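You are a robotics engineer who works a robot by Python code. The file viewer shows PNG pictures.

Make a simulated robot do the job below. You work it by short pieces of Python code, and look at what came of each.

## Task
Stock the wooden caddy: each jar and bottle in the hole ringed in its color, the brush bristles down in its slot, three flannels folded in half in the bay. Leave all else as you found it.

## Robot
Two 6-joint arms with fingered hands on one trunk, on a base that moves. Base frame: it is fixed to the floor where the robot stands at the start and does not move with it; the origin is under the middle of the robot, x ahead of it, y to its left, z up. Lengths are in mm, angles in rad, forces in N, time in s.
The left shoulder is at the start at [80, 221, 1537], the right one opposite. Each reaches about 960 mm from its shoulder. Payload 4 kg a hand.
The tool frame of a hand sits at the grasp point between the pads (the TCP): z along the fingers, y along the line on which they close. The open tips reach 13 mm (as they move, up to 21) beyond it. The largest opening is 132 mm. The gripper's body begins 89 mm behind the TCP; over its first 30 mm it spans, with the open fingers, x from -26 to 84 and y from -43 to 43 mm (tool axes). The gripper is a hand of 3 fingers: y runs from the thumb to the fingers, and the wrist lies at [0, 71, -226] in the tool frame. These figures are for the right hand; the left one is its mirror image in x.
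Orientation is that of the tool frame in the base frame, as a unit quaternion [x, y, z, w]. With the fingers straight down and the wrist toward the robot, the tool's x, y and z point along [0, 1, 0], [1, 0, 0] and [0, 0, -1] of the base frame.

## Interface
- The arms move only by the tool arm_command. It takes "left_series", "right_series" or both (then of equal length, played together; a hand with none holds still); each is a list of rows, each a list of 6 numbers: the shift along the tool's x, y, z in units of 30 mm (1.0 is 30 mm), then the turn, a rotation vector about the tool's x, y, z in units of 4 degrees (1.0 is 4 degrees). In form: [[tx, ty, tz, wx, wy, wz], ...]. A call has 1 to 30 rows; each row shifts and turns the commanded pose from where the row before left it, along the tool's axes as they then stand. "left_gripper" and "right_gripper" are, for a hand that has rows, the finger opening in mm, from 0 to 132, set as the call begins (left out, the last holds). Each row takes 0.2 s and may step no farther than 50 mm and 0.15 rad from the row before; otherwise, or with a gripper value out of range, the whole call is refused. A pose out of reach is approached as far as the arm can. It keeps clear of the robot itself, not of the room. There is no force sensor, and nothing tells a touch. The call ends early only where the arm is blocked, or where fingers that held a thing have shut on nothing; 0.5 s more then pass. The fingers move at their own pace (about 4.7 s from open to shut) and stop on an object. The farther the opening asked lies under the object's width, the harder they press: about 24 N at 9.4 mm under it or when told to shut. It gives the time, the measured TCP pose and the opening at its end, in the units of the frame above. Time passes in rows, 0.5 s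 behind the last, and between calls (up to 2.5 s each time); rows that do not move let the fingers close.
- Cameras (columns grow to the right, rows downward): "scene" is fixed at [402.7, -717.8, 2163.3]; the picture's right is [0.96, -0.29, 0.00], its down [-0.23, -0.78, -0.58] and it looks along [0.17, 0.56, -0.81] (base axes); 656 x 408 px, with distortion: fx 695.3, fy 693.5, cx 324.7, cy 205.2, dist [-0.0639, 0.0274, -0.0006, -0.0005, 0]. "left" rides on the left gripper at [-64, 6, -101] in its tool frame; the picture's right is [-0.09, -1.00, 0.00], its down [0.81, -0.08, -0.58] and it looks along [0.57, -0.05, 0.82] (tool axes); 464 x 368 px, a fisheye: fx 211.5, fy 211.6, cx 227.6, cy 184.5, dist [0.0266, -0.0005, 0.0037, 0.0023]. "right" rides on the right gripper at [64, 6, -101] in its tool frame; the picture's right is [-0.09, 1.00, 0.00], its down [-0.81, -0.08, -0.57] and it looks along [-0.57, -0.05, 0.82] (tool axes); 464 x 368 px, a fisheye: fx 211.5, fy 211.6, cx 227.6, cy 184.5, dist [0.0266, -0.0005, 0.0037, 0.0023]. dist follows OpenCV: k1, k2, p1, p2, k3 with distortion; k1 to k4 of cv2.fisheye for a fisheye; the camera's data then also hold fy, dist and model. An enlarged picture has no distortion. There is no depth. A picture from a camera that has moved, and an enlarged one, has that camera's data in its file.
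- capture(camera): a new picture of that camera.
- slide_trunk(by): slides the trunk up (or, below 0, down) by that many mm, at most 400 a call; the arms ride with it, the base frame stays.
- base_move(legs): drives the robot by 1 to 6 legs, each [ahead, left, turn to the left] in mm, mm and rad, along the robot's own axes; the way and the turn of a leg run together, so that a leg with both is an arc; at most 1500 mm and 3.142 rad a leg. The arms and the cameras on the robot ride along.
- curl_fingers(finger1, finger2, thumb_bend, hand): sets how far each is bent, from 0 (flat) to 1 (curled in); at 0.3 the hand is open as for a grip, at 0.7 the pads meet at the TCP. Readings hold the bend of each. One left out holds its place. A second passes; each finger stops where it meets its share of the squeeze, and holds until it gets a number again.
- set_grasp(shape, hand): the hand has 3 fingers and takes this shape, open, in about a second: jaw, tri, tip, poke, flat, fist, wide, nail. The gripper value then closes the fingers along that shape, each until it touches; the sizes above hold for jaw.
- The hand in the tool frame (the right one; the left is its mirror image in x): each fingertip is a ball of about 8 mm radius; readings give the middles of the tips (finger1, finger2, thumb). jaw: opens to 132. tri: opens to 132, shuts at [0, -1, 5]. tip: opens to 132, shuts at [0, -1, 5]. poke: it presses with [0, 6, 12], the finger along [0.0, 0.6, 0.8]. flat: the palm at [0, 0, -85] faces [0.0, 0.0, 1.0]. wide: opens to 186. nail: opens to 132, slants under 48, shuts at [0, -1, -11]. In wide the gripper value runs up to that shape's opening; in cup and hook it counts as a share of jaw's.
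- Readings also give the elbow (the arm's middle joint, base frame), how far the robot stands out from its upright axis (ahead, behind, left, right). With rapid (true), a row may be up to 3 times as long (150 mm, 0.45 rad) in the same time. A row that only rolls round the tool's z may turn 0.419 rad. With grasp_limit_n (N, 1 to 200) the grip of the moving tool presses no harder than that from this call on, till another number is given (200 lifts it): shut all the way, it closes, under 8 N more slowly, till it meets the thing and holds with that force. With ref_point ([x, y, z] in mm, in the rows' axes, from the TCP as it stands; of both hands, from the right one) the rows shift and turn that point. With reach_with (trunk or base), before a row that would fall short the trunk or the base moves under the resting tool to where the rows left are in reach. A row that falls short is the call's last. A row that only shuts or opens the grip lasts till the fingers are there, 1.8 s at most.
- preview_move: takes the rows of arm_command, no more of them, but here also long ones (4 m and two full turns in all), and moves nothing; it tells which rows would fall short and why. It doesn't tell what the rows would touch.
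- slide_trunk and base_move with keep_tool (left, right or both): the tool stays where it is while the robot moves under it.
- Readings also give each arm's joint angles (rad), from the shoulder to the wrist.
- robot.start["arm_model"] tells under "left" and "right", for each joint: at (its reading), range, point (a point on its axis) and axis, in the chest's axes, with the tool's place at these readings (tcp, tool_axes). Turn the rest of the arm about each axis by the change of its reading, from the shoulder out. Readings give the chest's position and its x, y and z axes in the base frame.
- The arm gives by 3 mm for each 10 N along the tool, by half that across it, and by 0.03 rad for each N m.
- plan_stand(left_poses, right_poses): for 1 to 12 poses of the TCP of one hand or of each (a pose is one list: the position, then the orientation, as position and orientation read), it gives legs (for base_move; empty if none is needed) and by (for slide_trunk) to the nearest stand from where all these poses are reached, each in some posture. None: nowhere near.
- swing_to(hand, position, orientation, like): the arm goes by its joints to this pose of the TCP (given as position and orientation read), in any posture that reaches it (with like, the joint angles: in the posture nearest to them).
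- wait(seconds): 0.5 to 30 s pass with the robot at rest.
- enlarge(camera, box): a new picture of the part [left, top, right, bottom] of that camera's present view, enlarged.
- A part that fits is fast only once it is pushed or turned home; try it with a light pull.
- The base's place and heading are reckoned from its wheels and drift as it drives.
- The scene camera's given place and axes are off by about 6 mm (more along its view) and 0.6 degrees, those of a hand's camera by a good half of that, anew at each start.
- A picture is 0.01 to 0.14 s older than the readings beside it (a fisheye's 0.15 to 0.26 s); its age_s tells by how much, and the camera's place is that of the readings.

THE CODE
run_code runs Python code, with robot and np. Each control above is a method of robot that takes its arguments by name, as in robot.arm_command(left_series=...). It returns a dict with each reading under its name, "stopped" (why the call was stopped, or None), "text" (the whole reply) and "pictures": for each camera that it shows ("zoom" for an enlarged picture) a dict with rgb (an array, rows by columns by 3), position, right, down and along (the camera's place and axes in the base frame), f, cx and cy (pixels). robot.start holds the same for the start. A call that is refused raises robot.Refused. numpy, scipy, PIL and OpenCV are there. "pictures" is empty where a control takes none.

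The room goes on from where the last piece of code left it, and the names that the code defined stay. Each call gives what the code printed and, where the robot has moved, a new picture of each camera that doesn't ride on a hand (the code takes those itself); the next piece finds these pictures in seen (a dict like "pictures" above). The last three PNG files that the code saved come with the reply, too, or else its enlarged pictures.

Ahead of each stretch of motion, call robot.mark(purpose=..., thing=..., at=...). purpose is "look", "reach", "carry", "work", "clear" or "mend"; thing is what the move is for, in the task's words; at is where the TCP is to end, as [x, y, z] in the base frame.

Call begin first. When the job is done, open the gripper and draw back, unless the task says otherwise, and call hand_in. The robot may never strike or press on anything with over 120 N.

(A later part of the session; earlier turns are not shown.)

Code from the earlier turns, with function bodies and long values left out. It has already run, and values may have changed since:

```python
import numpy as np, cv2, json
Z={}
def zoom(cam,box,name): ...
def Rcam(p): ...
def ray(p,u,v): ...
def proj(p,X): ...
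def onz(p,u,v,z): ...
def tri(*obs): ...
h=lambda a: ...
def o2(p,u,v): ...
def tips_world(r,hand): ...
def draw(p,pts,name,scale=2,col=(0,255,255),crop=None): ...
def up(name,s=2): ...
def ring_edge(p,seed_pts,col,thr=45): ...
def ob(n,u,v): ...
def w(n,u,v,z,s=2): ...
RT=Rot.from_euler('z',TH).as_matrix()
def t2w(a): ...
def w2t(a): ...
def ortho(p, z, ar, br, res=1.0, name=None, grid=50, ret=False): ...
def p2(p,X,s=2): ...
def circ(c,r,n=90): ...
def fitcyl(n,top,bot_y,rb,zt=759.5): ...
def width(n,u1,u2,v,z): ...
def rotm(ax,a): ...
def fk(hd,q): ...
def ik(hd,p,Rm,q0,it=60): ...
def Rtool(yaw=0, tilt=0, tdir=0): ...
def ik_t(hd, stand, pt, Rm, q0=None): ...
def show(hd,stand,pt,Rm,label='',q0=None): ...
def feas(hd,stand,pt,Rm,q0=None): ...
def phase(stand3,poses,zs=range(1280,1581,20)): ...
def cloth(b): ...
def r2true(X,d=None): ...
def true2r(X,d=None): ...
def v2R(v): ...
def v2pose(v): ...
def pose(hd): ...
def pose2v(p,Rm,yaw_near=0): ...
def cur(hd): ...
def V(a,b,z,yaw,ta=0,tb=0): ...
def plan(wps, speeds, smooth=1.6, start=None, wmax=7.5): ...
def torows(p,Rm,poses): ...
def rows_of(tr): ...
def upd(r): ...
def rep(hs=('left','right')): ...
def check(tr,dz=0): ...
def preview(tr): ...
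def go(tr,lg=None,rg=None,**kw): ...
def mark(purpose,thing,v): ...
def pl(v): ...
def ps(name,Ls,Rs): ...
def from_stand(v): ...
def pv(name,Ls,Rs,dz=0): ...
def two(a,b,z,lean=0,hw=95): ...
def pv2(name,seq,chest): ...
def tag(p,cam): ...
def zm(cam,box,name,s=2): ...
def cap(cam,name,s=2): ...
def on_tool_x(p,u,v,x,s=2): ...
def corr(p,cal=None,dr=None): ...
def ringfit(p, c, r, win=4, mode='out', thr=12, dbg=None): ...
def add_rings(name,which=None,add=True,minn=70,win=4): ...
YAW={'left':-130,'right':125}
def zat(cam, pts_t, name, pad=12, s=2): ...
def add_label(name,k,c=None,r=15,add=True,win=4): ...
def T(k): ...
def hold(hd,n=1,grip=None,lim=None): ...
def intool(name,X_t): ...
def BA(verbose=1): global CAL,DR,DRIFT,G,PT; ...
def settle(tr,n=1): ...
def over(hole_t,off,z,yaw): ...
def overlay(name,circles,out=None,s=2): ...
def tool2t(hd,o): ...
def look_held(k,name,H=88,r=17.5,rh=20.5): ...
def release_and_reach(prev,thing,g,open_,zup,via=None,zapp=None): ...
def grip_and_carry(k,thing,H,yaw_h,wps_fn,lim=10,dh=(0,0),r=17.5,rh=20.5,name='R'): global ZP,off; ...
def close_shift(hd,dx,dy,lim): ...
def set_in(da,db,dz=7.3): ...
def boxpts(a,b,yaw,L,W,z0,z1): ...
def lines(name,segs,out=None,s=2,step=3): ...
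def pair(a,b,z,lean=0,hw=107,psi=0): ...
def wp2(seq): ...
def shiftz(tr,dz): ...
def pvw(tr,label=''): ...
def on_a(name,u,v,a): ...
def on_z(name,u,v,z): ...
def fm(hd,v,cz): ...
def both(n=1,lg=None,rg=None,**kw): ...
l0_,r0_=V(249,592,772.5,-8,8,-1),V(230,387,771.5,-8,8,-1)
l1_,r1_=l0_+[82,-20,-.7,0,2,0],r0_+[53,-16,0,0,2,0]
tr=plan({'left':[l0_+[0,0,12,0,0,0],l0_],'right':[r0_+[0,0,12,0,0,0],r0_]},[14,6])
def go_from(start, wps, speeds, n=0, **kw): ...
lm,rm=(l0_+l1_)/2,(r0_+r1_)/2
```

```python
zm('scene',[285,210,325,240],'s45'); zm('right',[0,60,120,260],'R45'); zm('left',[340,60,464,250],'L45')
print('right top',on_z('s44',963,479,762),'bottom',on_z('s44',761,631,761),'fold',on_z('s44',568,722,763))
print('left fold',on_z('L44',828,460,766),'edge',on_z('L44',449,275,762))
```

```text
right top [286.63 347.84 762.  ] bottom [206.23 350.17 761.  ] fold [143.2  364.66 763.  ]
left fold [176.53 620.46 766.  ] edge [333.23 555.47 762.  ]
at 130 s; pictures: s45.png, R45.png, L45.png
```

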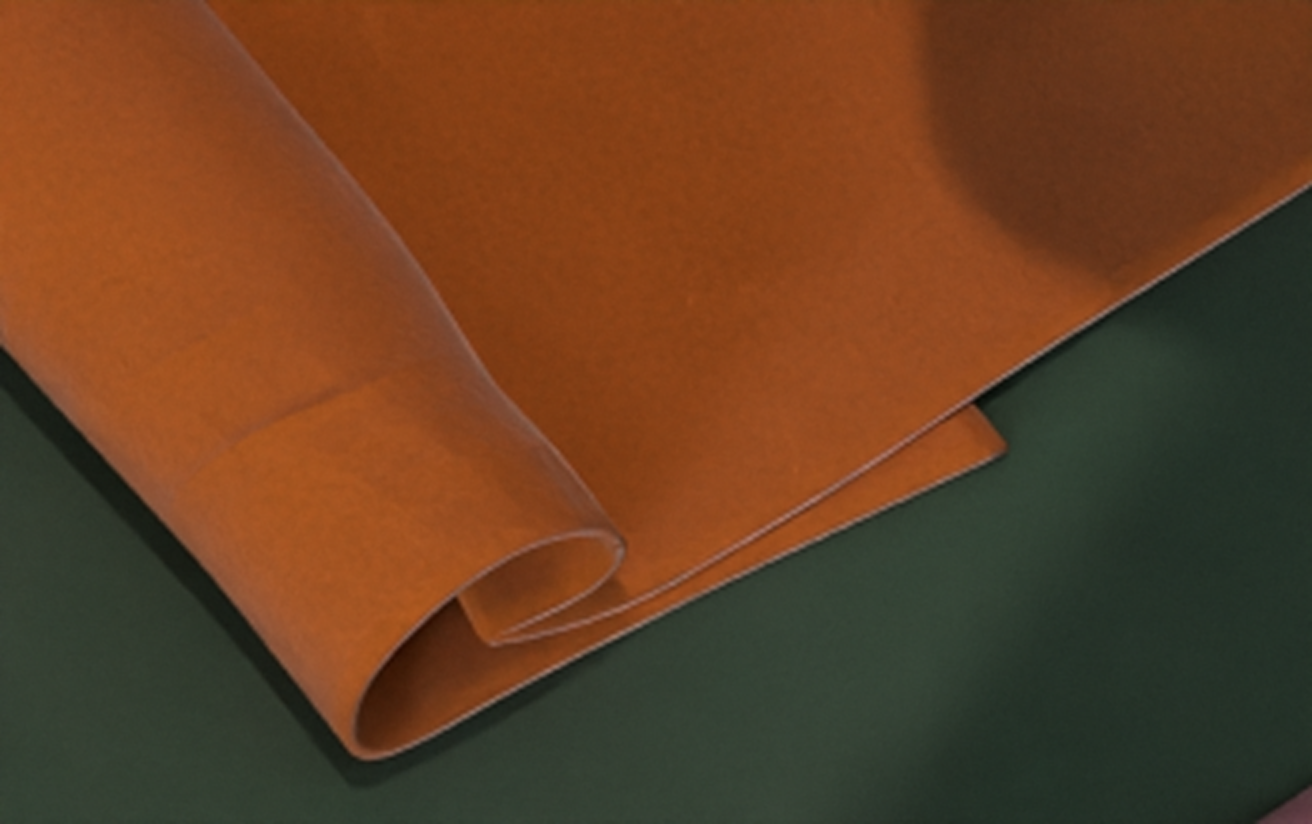

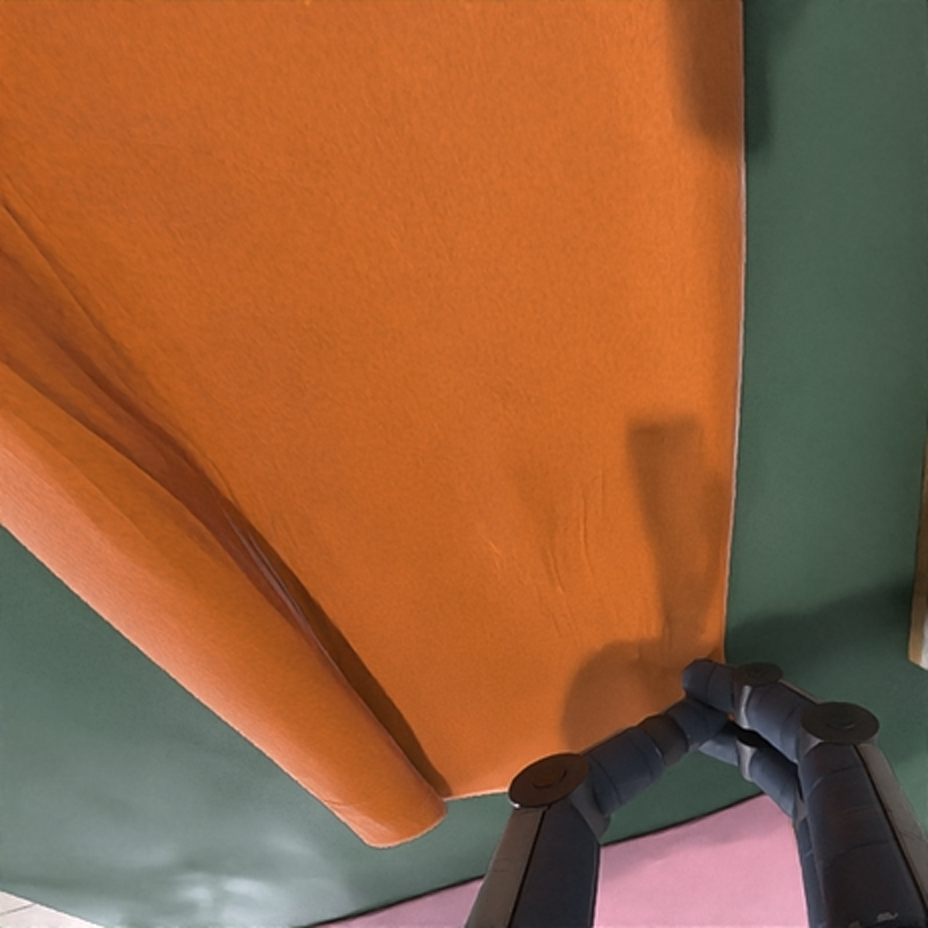

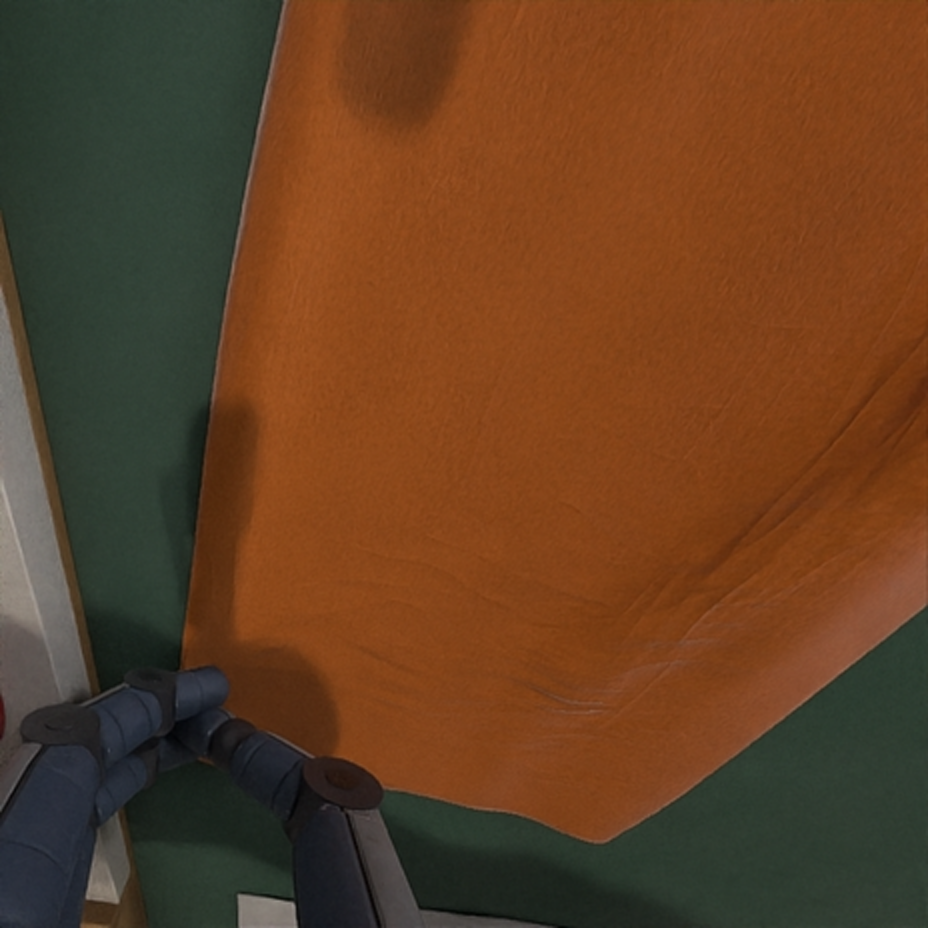

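```python
def on_plane(name,u,v,P0,n):
    o,d=ray(corr(Z[name]),h(u),h(v)); o=w2t(o); d=RT.T@d; return o+d*((np.array(P0)-o)@n)/(d@n)
top=on_z('s44',963,479,762); bot=on_z('s45',1006,450,761); fb=on_z('s45',375,760,761)
print(top,bot,fb,'crease',[on_z('s45',490,641,z) for z in (762,764,767)])
d=(bot-fb); d[2]=0; d/=np.linalg.norm(d); n=np.array([-d[1],d[0],0])
pts=[(1006,450),(700,595),(375,760),(355,735),(385,660),(460,592),(530,545),(600,530),(627,550),(600,585),(490,641)]
for off_ in (0,4):
    Q=np.array([on_plane('s45',u,v,fb+n*off_,n) for u,v in pts]); print(Q.round(0).tolist(),np.cumsum(np.linalg.norm(np.diff(Q,axis=0),axis=1)).round())
```

```text
[286.63 347.84 762.  ] [206.69 350.56 761.  ] [144.75 364.8  761.  ] crease [array([159.88, 366.54, 762.  ]), array([159.07, 365.54, 764.  ]), array([157.86, 364.04, 767.  ])]
[[207.0, 351.0, 761.0], [177.0, 358.0, 762.0], [145.0, 365.0, 761.0], [143.0, 365.0, 766.0], [146.0, 364.0, 776.0], [154.0, 363.0, 781.0], [161.0, 361.0, 783.0], [167.0, 360.0, 780.0], [170.0, 359.0, 775.0], [167.0, 360.0, 771.0], [156.0, 362.0, 771.0]] [ 31.  64.  69.  79.  88.  96. 103. 109. 113. 124.]
[[210.0, 354.0, 754.0], [179.0, 361.0, 755.0], [147.0, 368.0, 754.0], [146.0, 369.0, 760.0], [149.0, 368.0, 769.0], [157.0, 366.0, 774.0], [163.0, 365.0, 776.0], [170.0, 363.0, 773.0], [173.0, 362.0, 768.0], [170.0, 363.0, 764.0], [159.0, 366.0, 764.0]] [ 31.  64.  70.  80.  89.  96. 104. 109. 114. 125.]
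at 130 s; pictures: none, as the robot has not moved
```

```python
print('left side edge',[on_z('L45',u,v,763).round(1) for u,v in[(203,762),(388,790),(500,812),(600,842)]],'free edge',[on_z('L45',u,v,762).round(1) for u,v in[(182,665),(205,450),(245,200)]])
print('left fold',[on_z('L45',u,v,766).round(1) for u,v in[(610,838),(720,765),(925,608)]])
print('right loop front',[on_z('R45',u,v,773).round(1) for u,v in[(445,815),(360,700),(260,580),(150,470)]],'back',[on_z('R45',u,v,766).round(1) for u,v in[(365,843),(200,695),(0,525)]])
print('right free edge',[on_z('R45',u,v,762).round(1) for u,v in[(725,650),(738,450),(745,200)]])
```

```text
left side edge [array([325.8, 598. , 763. ]), array([252.4, 605.5, 763. ]), array([210.6, 612.3, 763. ]), array([172. , 623.5, 763. ])] free edge [array([332.8, 556. , 762. ]), array([323.8, 497.8, 762. ]), array([315.6, 461.1, 762. ])]
left fold [array([173.8, 618. , 766. ]), array([164.1, 582.9, 766. ]), array([156.6, 536.4, 766. ])]
right loop front [array([176. , 364.5, 773. ]), array([185.4, 412.7, 773. ]), array([189.5, 445.3, 773. ]), array([189.1, 466.6, 773. ])] back [array([134.4, 357.5, 766. ]), array([143.6, 424.7, 766. ]), array([147.6, 466.8, 766. ])]
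right free edge [array([292.9, 391. , 762. ]), array([309.2, 444.5, 762. ]), array([319., 483., 762.])]
at 130 s; pictures: none, as the robot has not moved
```

```python
cl,cr=cur('left'),cur('right')
gl=V(210,589,772,-9); gr=V(185.5,387,772.5,-9)
wl_=[cl+[-4,0,26,0,0,0],V(gl[0]+15,gl[1],800,-9,4),gl+[0,0,20,0,0,0]]
wr_=[cr+[-4,0,26,0,0,0],V(gr[0]+15,gr[1],803,-9,4),gr+[0,0,24,0,0,0]]
go(plan({'left':wl_[:1],'right':wr_[:1]},14,smooth=1.0))
tr=settle(plan({'left':wl_[1:],'right':wr_[1:]},[20,10]),1); check(tr); assert pvw(tr)
mark('mend','orange flannel',gr)
go(tr,lg=44,rg=15); rep()
cap('left','L46'); cap('right','R46'); zm('scene',[270,195,335,245],'s46')
```

```text
miss left [ 1.4 -0.5 -1.8  0.2  0.   0.2]
  miss right [ 1.1 -0.9 -1.   0.   0.1  0.1]
 check left rows 10 err 0.0 margin (np.float64(0.08), 4, 9) end q [-0.49 -0.05  1.31  0.22 -1.93  0.33] wrist max a 353 b 726 elbow min z 1156
 check right rows 10 err 0.0 margin (np.float64(0.1), 4, 9) end q [-0.3  -0.19  1.47  0.31 -1.91  0.47] wrist max a 306 b 376 elbow min z 1155
 every row is in reach
  miss left [ 0.3  0.1  0.7  0.1  0.3 -0.3]
  miss right [ 0.4  0.1 -0.4  0.3  0.3 -0.1]
left [210.3 589.1 792.7  -8.9   0.3  -0.3] grip 45.9 q [-0.49 -0.06  1.33  0.23 -1.93  0.34] tips [[-12.2, 30.2, 4.9], [11.8, 29.7, 4.9], [0.4, -31.7, 4.1]]
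right [185.9 387.1 796.1  -8.7   0.3  -0.1] grip 15.7 q [-0.3  -0.2   1.48  0.3  -1.9   0.46] tips [[12.2, 15.9, 5.8], [-11.5, 15.5, 5.5], [0.1, -15.9, 5.0]]
chest z 1532.3 t 133.3
at 133 s; pictures: scene, L46.png, R46.png, s46.png
```

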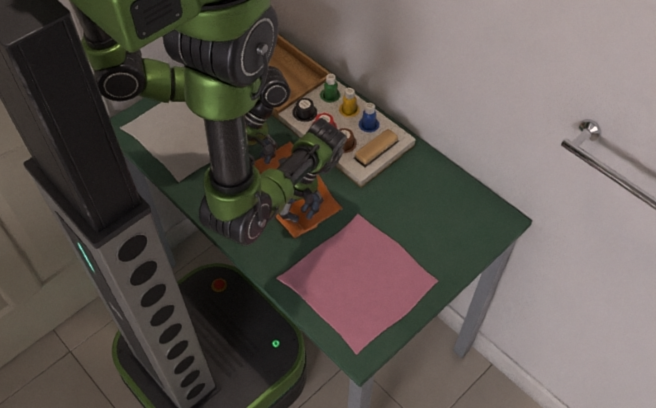

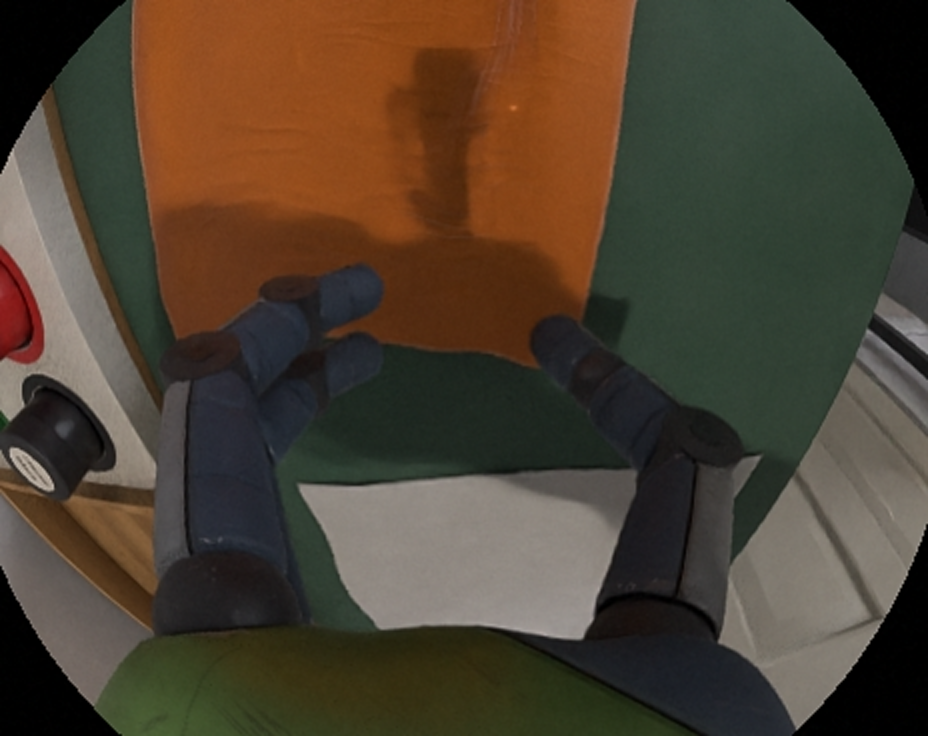

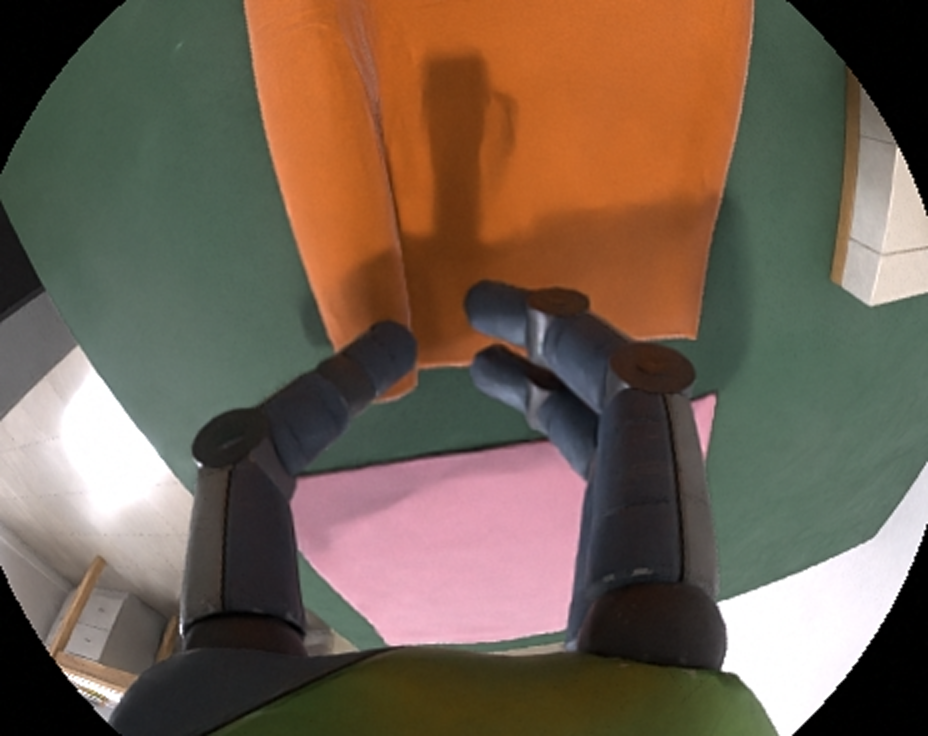

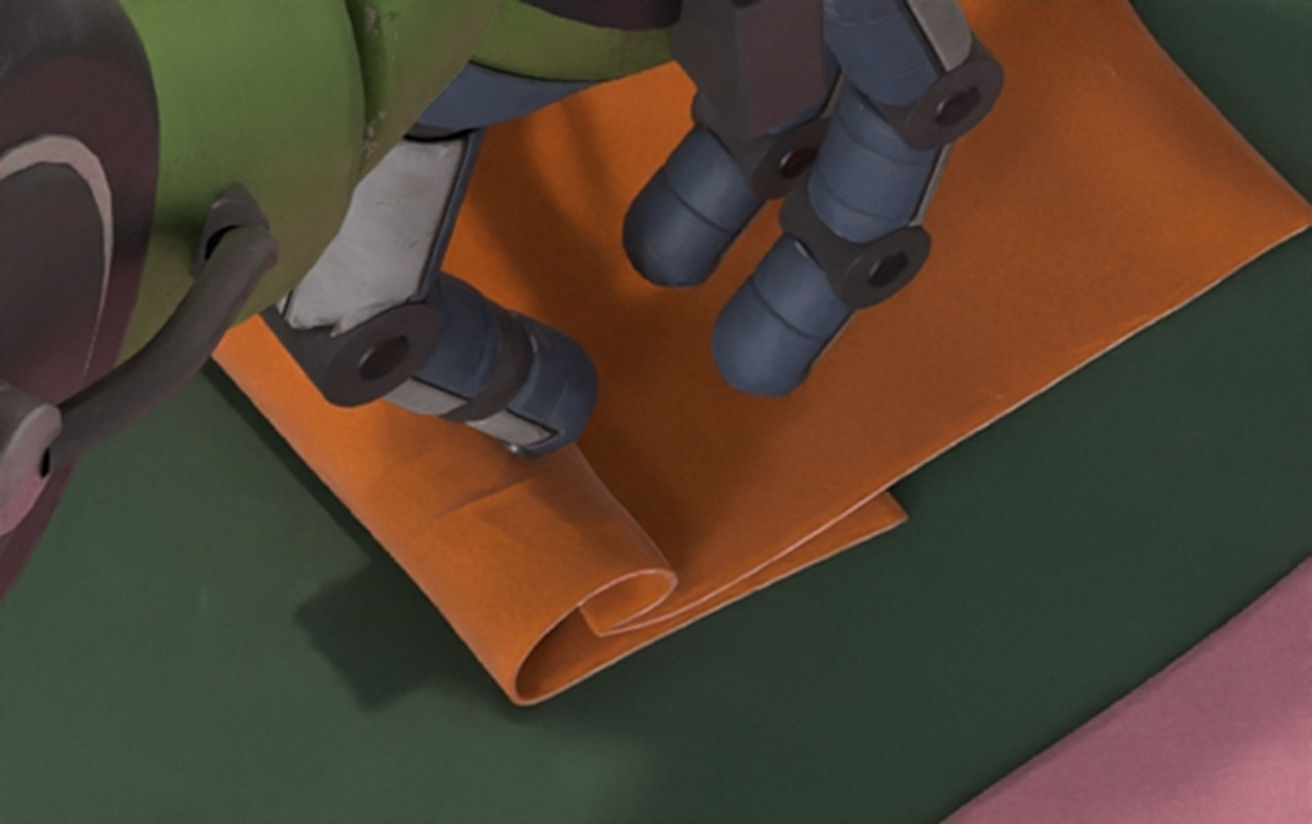

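```python
print('L edge',on_z('L46',174,335,762),on_z('L46',160,280,762),'fold',on_z('L46',586,310,766),on_z('L46',597,260,766),'R loop',on_z('R46',410,320,774),'edge',on_z('R46',697,337,762),on_z('R46',708,260,762))
gl=V(210,589,773,-9); gr=V(185.5,387,773.5,-9)
go(plan({'left':[gl],'right':[gr]},7)); rep()
d_=np.array([np.cos(np.radians(-9)),np.sin(np.radians(-9)),0,0,0,0])
rows=[[0,-2.65/30,0,0,0,0]]*8
upd(robot.arm_command(right_series=rows,right_gripper=58)); rep(['right'])
cap('left','L47'); cap('right','R47'); zm('scene',[270,195,335,245],'s47')
```

```text
L edge [332.52 594.75 762.  ] [328.7  569.31 762.  ] fold [165.   594.02 766.  ] [162.66 575.11 766.  ] R loop [175.33 390.96 774.  ] edge [284.78 351.12 762.  ] [287.76 385.27 762.  ]
  miss left [ 0.1  0.5  2.9  0.1 -0.1  0.1]
  miss right [-0.4  0.1  2.1 -0.1 -0.1  0.2]
left [210.1 589.5 775.9  -8.9  -0.1   0.1] grip 44.0 q [-0.49 -0.03  1.25  0.22 -1.88  0.33] tips [[-12.2, 30.2, 4.9], [11.8, 29.7, 4.9], [0.0, -30.5, 3.5]]
right [185.1 387.1 775.6  -9.1  -0.1   0.2] grip 16.2 q [-0.29 -0.17  1.38  0.3  -1.85  0.44] tips [[11.7, 14.5, 4.9], [-11.5, 15.5, 5.5], [0.1, -15.9, 5.0]]
chest z 1532.5 t 134.8
right [165.9 390.3 775.3  -9.1   0.1   0.3] grip 26.3 q [-0.33 -0.22  1.42  0.32 -1.83  0.47] tips [[12.5, 19.8, 5.0], [-12.2, 21.3, 4.6], [0.0, -20.2, 3.7]]
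chest z 1532.4 t 137.1
at 137 s; pictures: scene, L47.png, R47.png, s47.png
```

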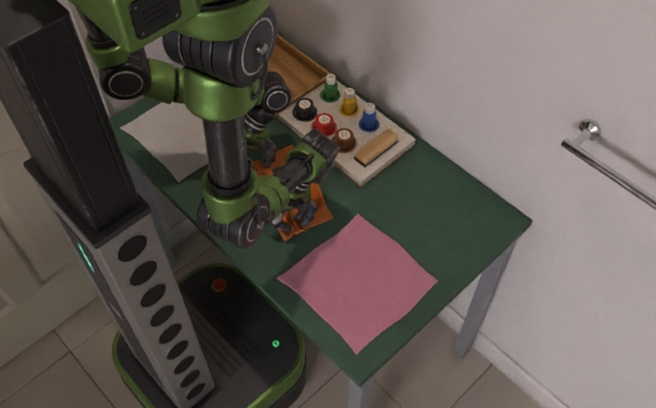

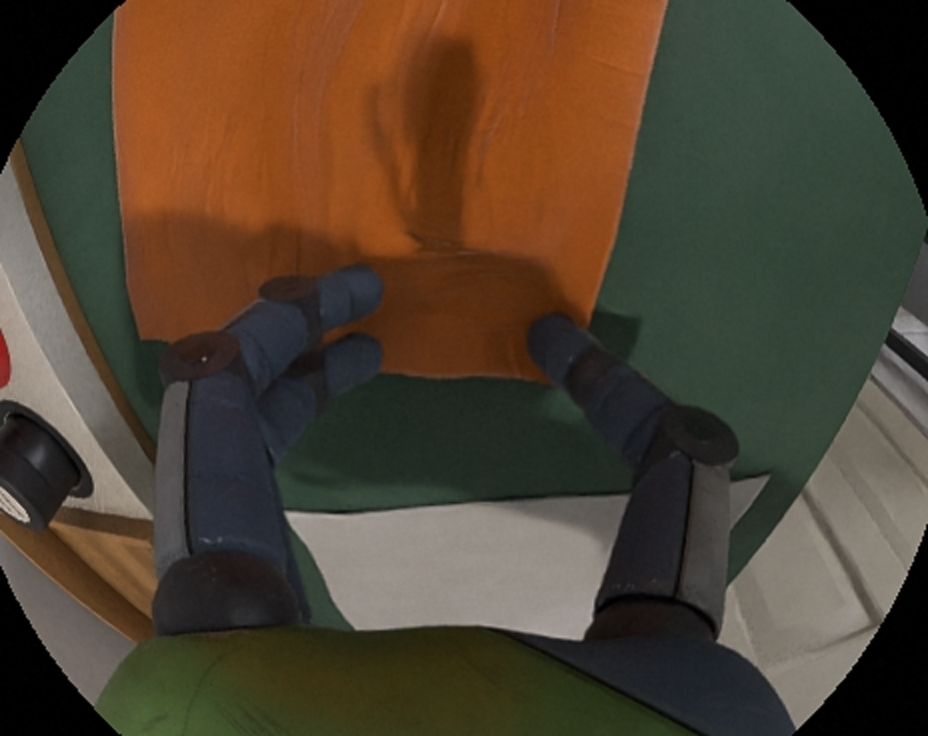

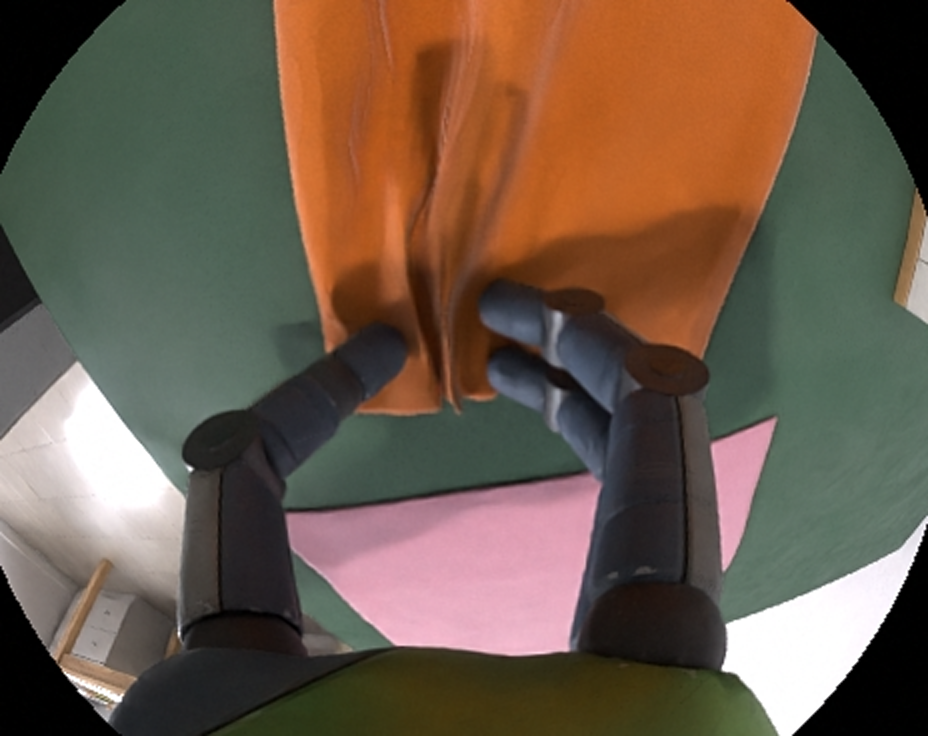

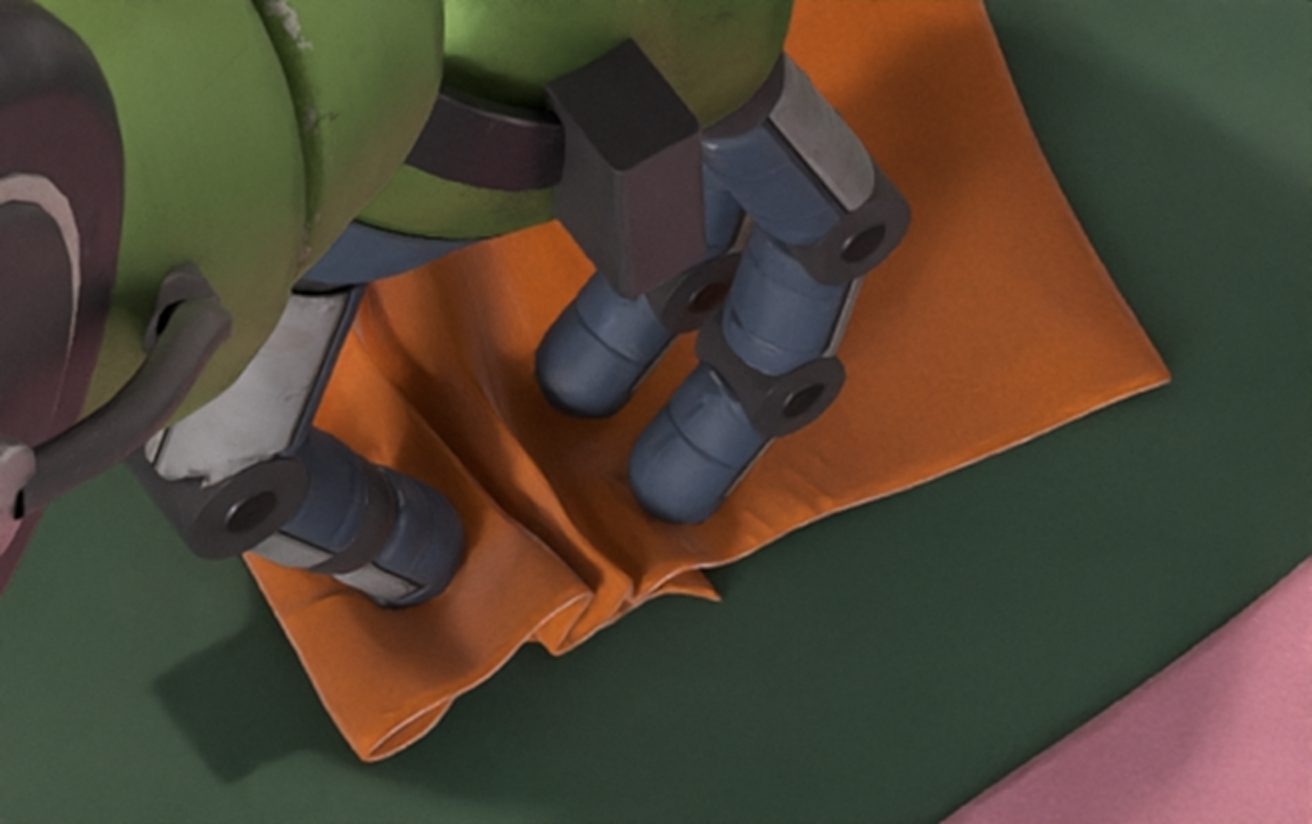

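```python
print('right top',on_z('s47',1168,380,762),'bottom',on_z('s47',720,600,761),'R edge',[on_z('R47',u,v,762).round() for u,v in[(706,352),(745,250),(790,125)]],'L',on_z('L47',140,339,762),on_z('L47',128,290,762))
cl,cr=cur('left'),cur('right')
gl=V(288,571,793,-9); gr=V(232,375,793,-15)
go(plan({'left':[cl+[0,0,24,0,0,0]],'right':[cr+[0,0,27,0,0,0]]},14,smooth=1.0),rg=26)
tr=settle(plan({'left':[V(gl[0]-12,gl[1],801,-9,3),gl],'right':[V(gr[0]-12,gr[1],803,-14,3),gr]},[20,10]),2); check(tr); assert pvw(tr)
mark('mend','orange flannel',gr)
go(tr,lg=50,rg=50); rep()
cap('left','L48'); cap('right','R48'); zm('scene',[270,180,350,245],'s48')
```

```text
right top [250.65 341.41 762.  ] bottom [176.95 358.93 761.  ] R edge [array([256., 362., 762.]), array([270., 399., 762.]), array([287., 439., 762.])] L [334.18 586.52 762.  ] [329.65 565.7  762.  ]
  miss left [-0.6 -0.4 -3.3 -0.1 -0.1 -0.1]
  miss right [-1.2  0.4 -1.   0.  -0.3 -0. ]
 check left rows 9 err 0.0 margin (np.float64(0.06), 4, 0) end q [-0.43  0.18  1.04  0.19 -1.9   0.27] wrist max a 358 b 723 elbow min z 1157
 check right rows 9 err 0.0 margin (np.float64(0.1), 4, 0) end q [-0.2  -0.08  1.35  0.31 -1.9   0.47] wrist max a 300 b 377 elbow min z 1155
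 every row is in reach
  miss left [ 0.3  0.3 -0.1  0.1 -0.1  0.1]
  miss right [ 0.1 -0.7  0.   0.1  0.2 -0.2]
left [288.3 571.3 792.9  -8.9  -0.1   0.1] grip 50.1 q [-0.44  0.17  1.06  0.19 -1.9   0.28] tips [[-13.0, 33.2, 5.1], [11.4, 31.6, 5.2], [0.1, -33.6, 3.2]]
right [232.1 374.3 793.  -14.9   0.2  -0.2] grip 49.3 q [-0.2  -0.1   1.37  0.3  -1.9   0.47] tips [[11.3, 33.4, 5.5], [-12.3, 33.8, 5.2], [-0.4, -34.4, 3.8]]
chest z 1532.3 t 140.2
at 140 s; pictures: scene, L48.png, R48.png, s48.png
```

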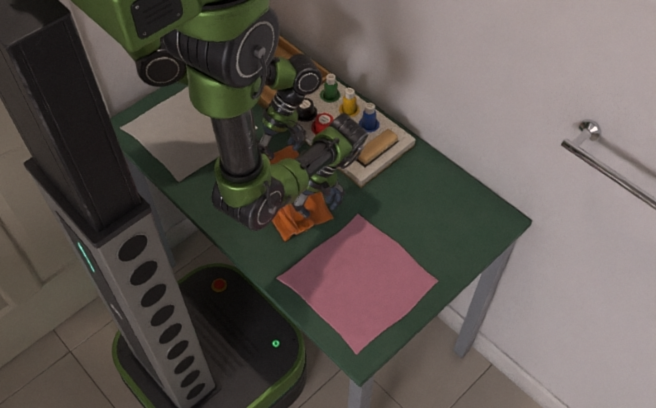

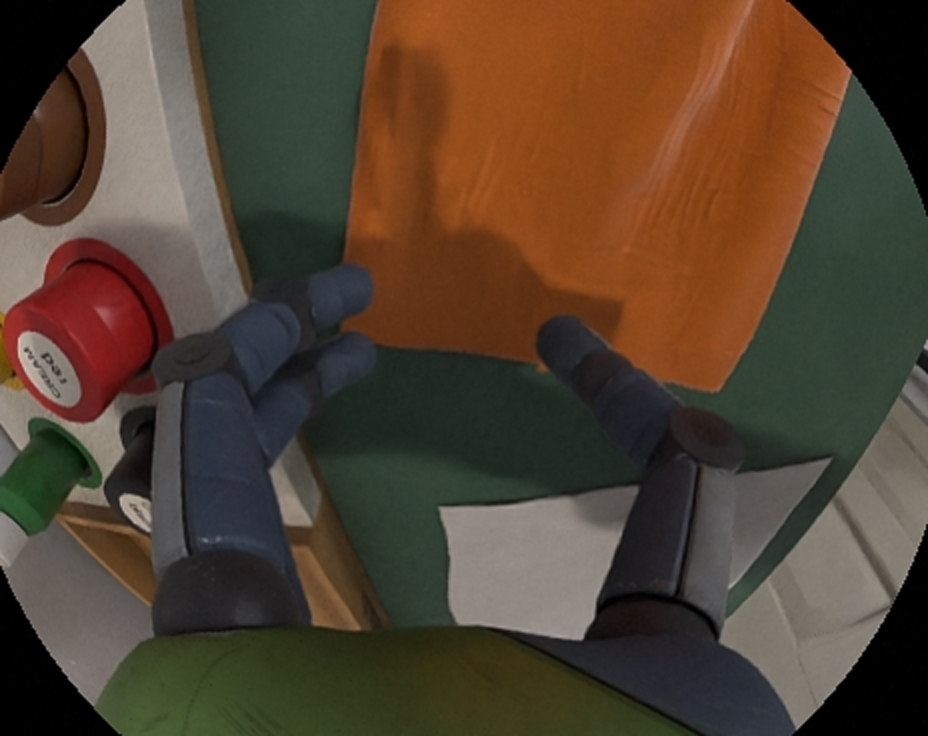

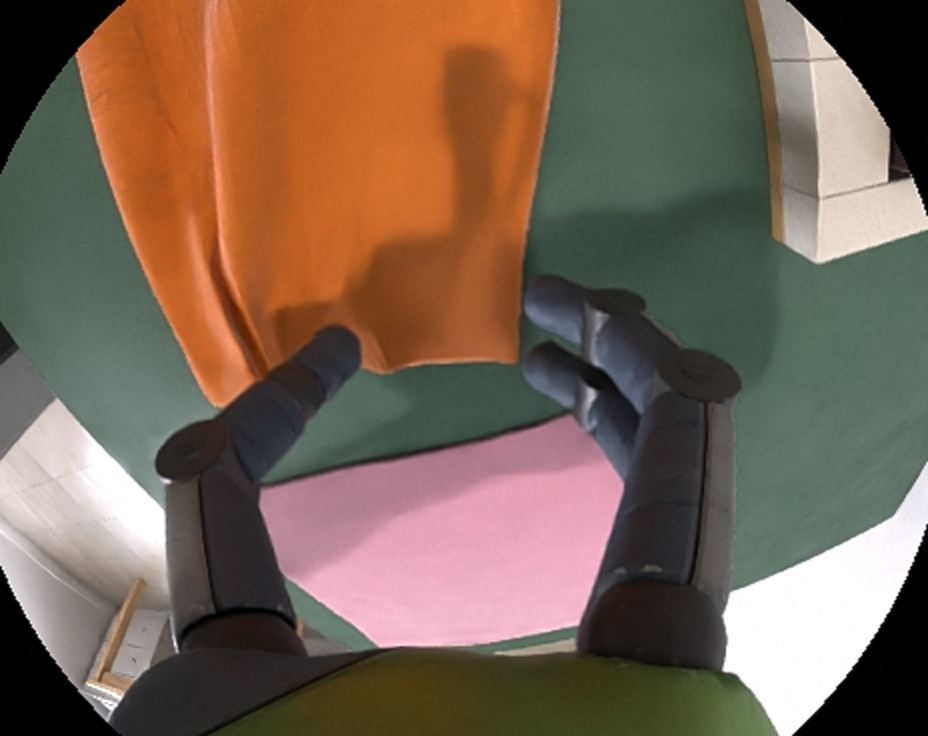

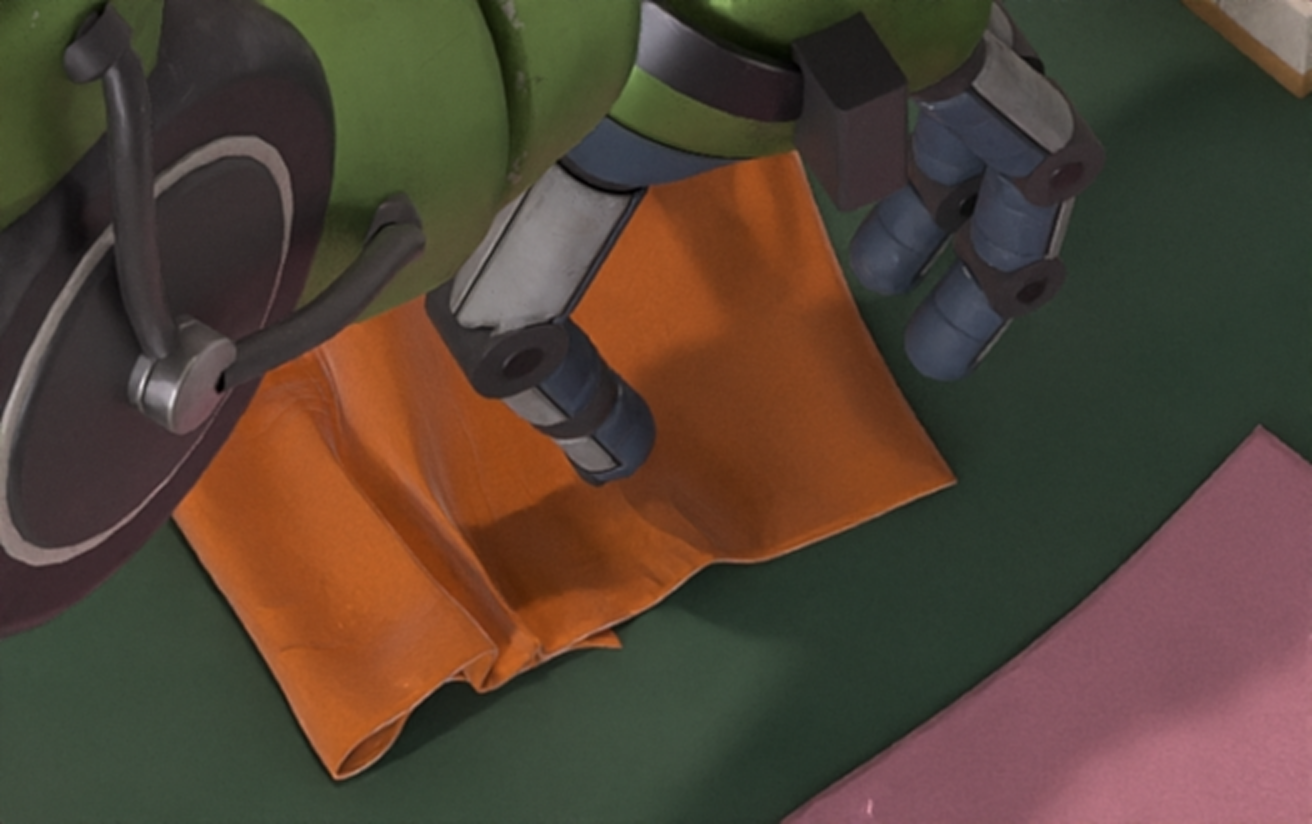

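```python
import inspect
rep()
```

```text
left [288.3 571.3 792.9  -8.9  -0.1   0.1] grip 50.1 q [-0.44  0.17  1.06  0.19 -1.9   0.28] tips [[-13.0, 33.2, 5.1], [11.4, 31.6, 5.2], [0.1, -33.6, 3.2]]
right [232.1 374.3 793.  -14.9   0.2  -0.2] grip 49.3 q [-0.2  -0.1   1.37  0.3  -1.9   0.47] tips [[11.3, 33.4, 5.5], [-12.3, 33.8, 5.2], [-0.4, -34.4, 3.8]]
chest z 1532.3 t 140.2
at 140 s; pictures: none, as the robot has not moved
```

```python
cap('left','L49');cap('right','R49');cap('scene','s49',0)
zat('scene',[[90,300,762],[380,300,762],[90,650,762],[380,650,762]],'z49')
for n,pts in (('R49',[(517,362),(525,250),(557,5)]),('L49',[(340,330),(347,230),(378,0)])):
    print(n,[on_z(n,u,v,762).round(0) for u,v in pts])
```

```text
R49 [array([250., 344., 762.]), array([265., 386., 762.]), array([298., 458., 762.])]
L49 [array([333., 582., 762.]), array([323., 544., 762.]), array([305., 472., 762.])]
at 140 s; pictures: L49.png, R49.png, z49.png
```

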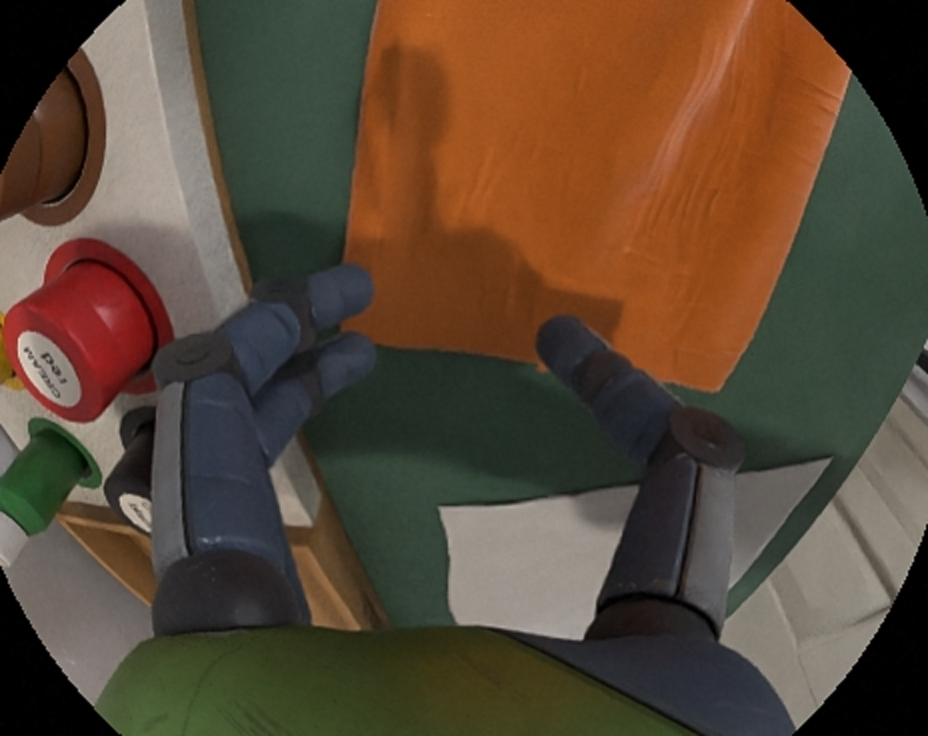

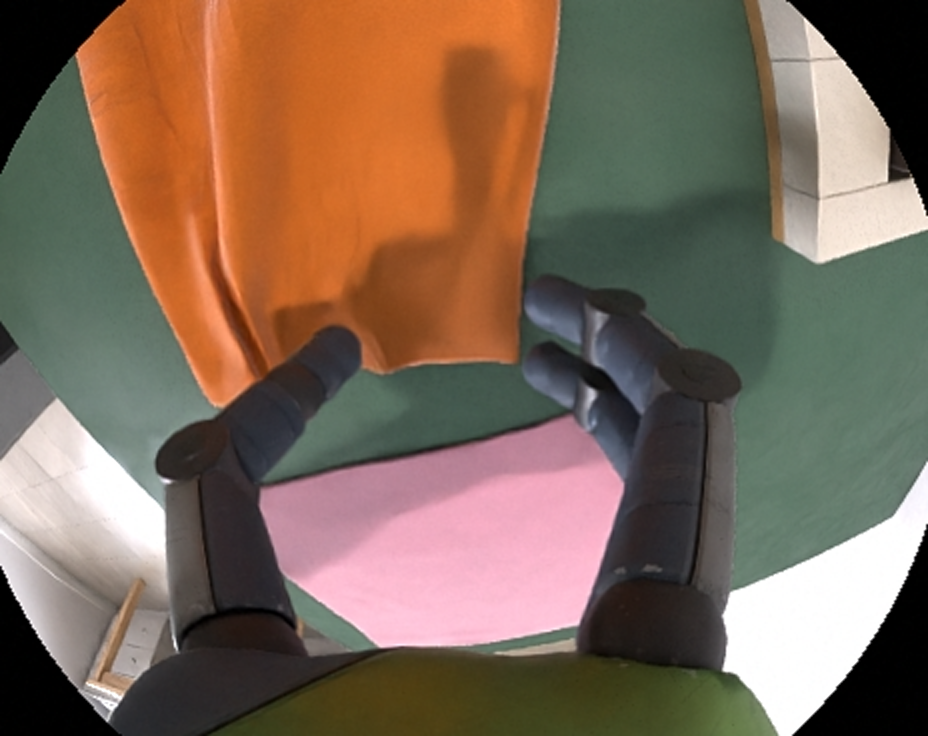

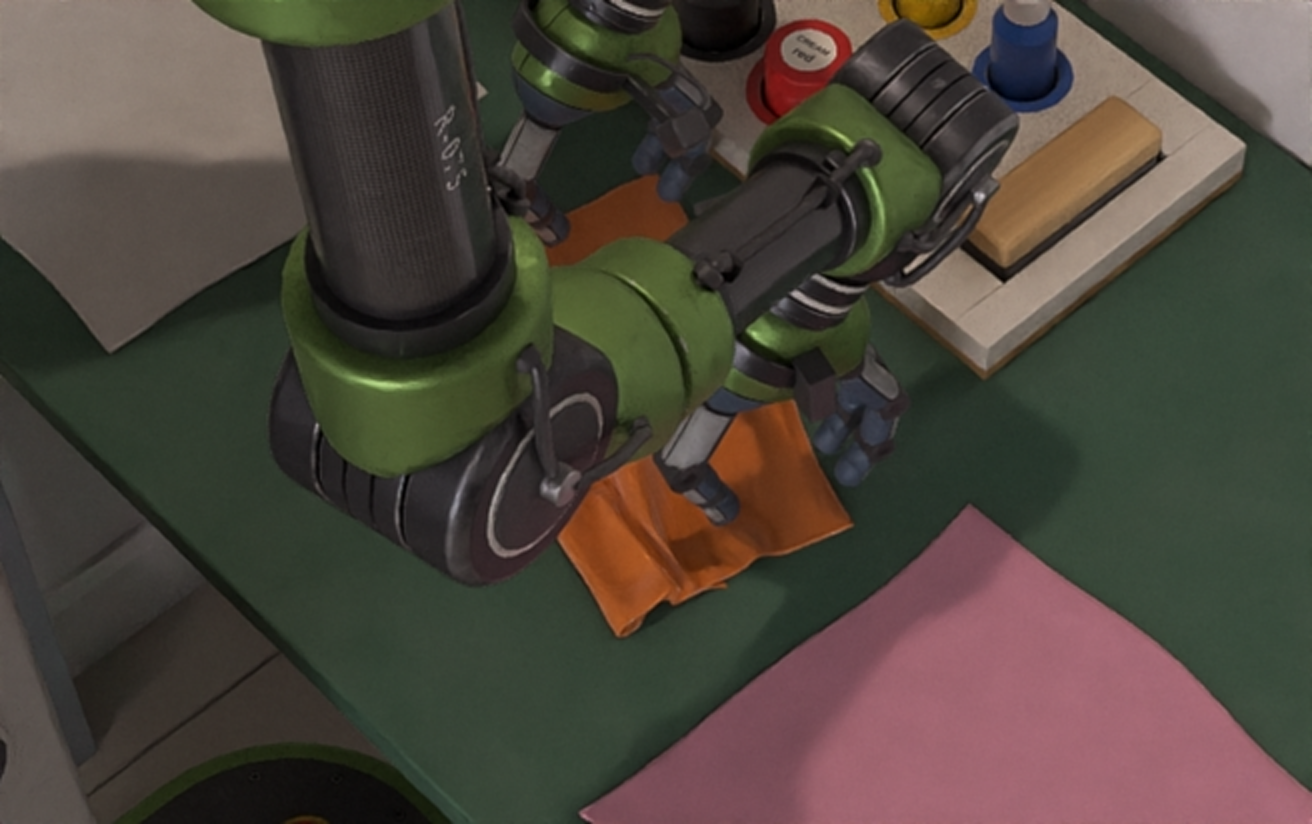

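```python
for n,pts in (('R49',[(517,362),(450,364),(385,372),(360,350),(220,406),(205,395),(80,60)]),('L49',[(378,346),(450,353),(538,365),(540,372),(720,390),(850,75)])):
    print(n,[on_z(n,u,v,762).round(0)[:2] for u,v in pts])
print('z49',[on_z('z49',u,v,762).round(0)[:2] for u,v in [(852,525),(760,557),(725,585),(620,636),(797,402),(655,177)]])
ortho(Z['R49'],762,(90,350),(310,520),0.35,'oR.png',20)
ortho(Z['L49'],762,(130,390),(430,640),0.35,'oL.png',20)
```

```text
R49 [array([250., 344.]), array([226., 352.]), array([201., 358.]), array([196., 370.]), array([120., 368.]), array([116., 375.]), array([150., 519.])]
L49 [array([320., 590.]), array([293., 595.]), array([258., 602.]), array([257., 606.]), array([169., 622.]), array([137., 479.])]
z49 [array([250., 342.]), array([203., 360.]), array([179., 360.]), array([121., 373.]), array([283., 417.]), array([331., 582.])]
at 140 s; pictures: oR.png, oL.png
```

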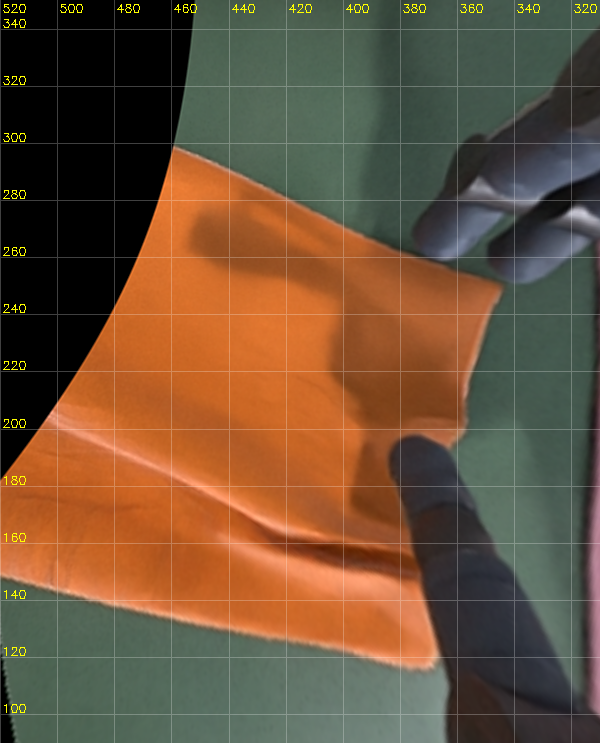

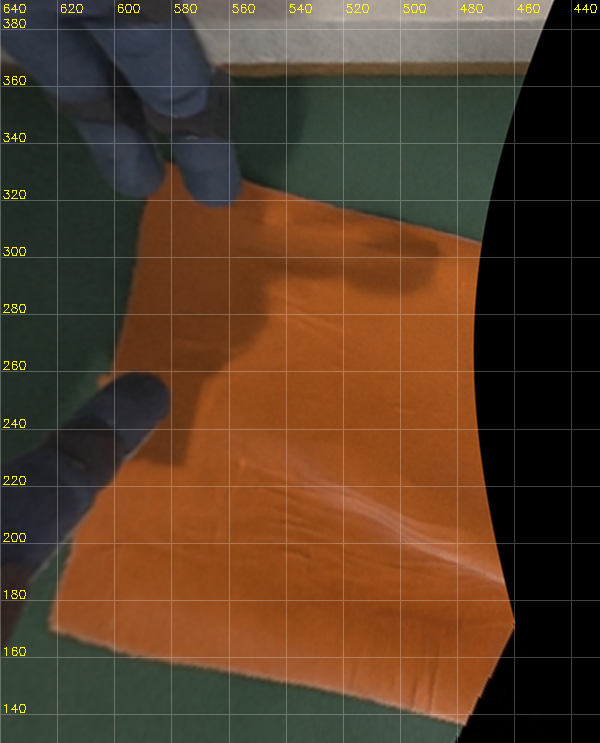

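```python
gl=V(286.5,569,772,-13);gr=V(218,380.5,772,-19)
tr=settle(plan({'left':[gl+[0,0,11,0,0,0],gl],'right':[gr+[0,0,11,0,0,0],gr]},[14,8]),1)
check(tr);pvw(tr)
HW=100.3
for cz in (1532,1480,1440,1400,1370):
    out=[]
    for P in [(275,480,900,25,HW,-15),(310,520,1020,45,HW,-8),(380,680,1065,50,HW,0),(535,834,1040,50,HW,0),(535,834,985,45,HW,0),(470,834,910,38,HW,0),(400,834,850,30,HW,0),(450,834,840,30,HW,0),(495,834,815,32,HW,0),(492,834,788,32,HW,0)]:
        l,r=pair(*P); out.append('%.2f/%.2f'%(fm('left',l,cz)[0],fm('right',r,cz)[0]))
    print(cz,out)
```

```text
check left rows 6 err 0.0 margin (np.float64(0.12), 4, 0) end q [-0.45  0.22  0.92  0.15 -1.82  0.21] wrist max a 358 b 689 elbow min z 1171
 check right rows 6 err 0.0 margin (np.float64(0.12), 4, 0) end q [-0.21 -0.09  1.3   0.35 -1.81  0.52] wrist max a 297 b 357 elbow min z 1155
 every row is in reach
1532 ['0.13/0.21', '0.12/0.12', '0.11/0.14', '0.31/0.29', '0.37/0.18', '0.40/0.11', '0.42/-0.04', '0.35/-0.19', '0.23/-0.37', '0.16/-0.44']
1480 ['-0.03/0.06', '0.06/0.04', '0.02/-0.01', '0.17/0.34', '0.23/0.27', '0.26/0.25', '0.26/0.23', '0.32/-0.05', '0.33/-0.22', '0.29/-0.29']
1440 ['-0.22/-0.09', '-0.13/-0.16', '-0.20/-0.19', '0.06/0.27', '0.12/0.31', '0.15/0.31', '0.14/0.30', '0.20/0.18', '0.35/-0.12', '0.36/-0.18']
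1400 ['-0.44/-0.29', '-0.38/-0.42', '-0.47/-0.39', '-0.07/0.18', '0.02/0.26', '0.04/0.27', '0.03/0.27', '0.09/0.26', '0.23/-0.01', '0.31/-0.08']
1370 ['-0.62/-0.47', '-0.59/-0.60', '-0.68/-0.56', '-0.19/0.11', '-0.10/0.19', '-0.07/0.19', '-0.08/0.19', '0.00/0.29', '0.15/0.17', '0.22/0.06']
at 140 s; pictures: scene
```

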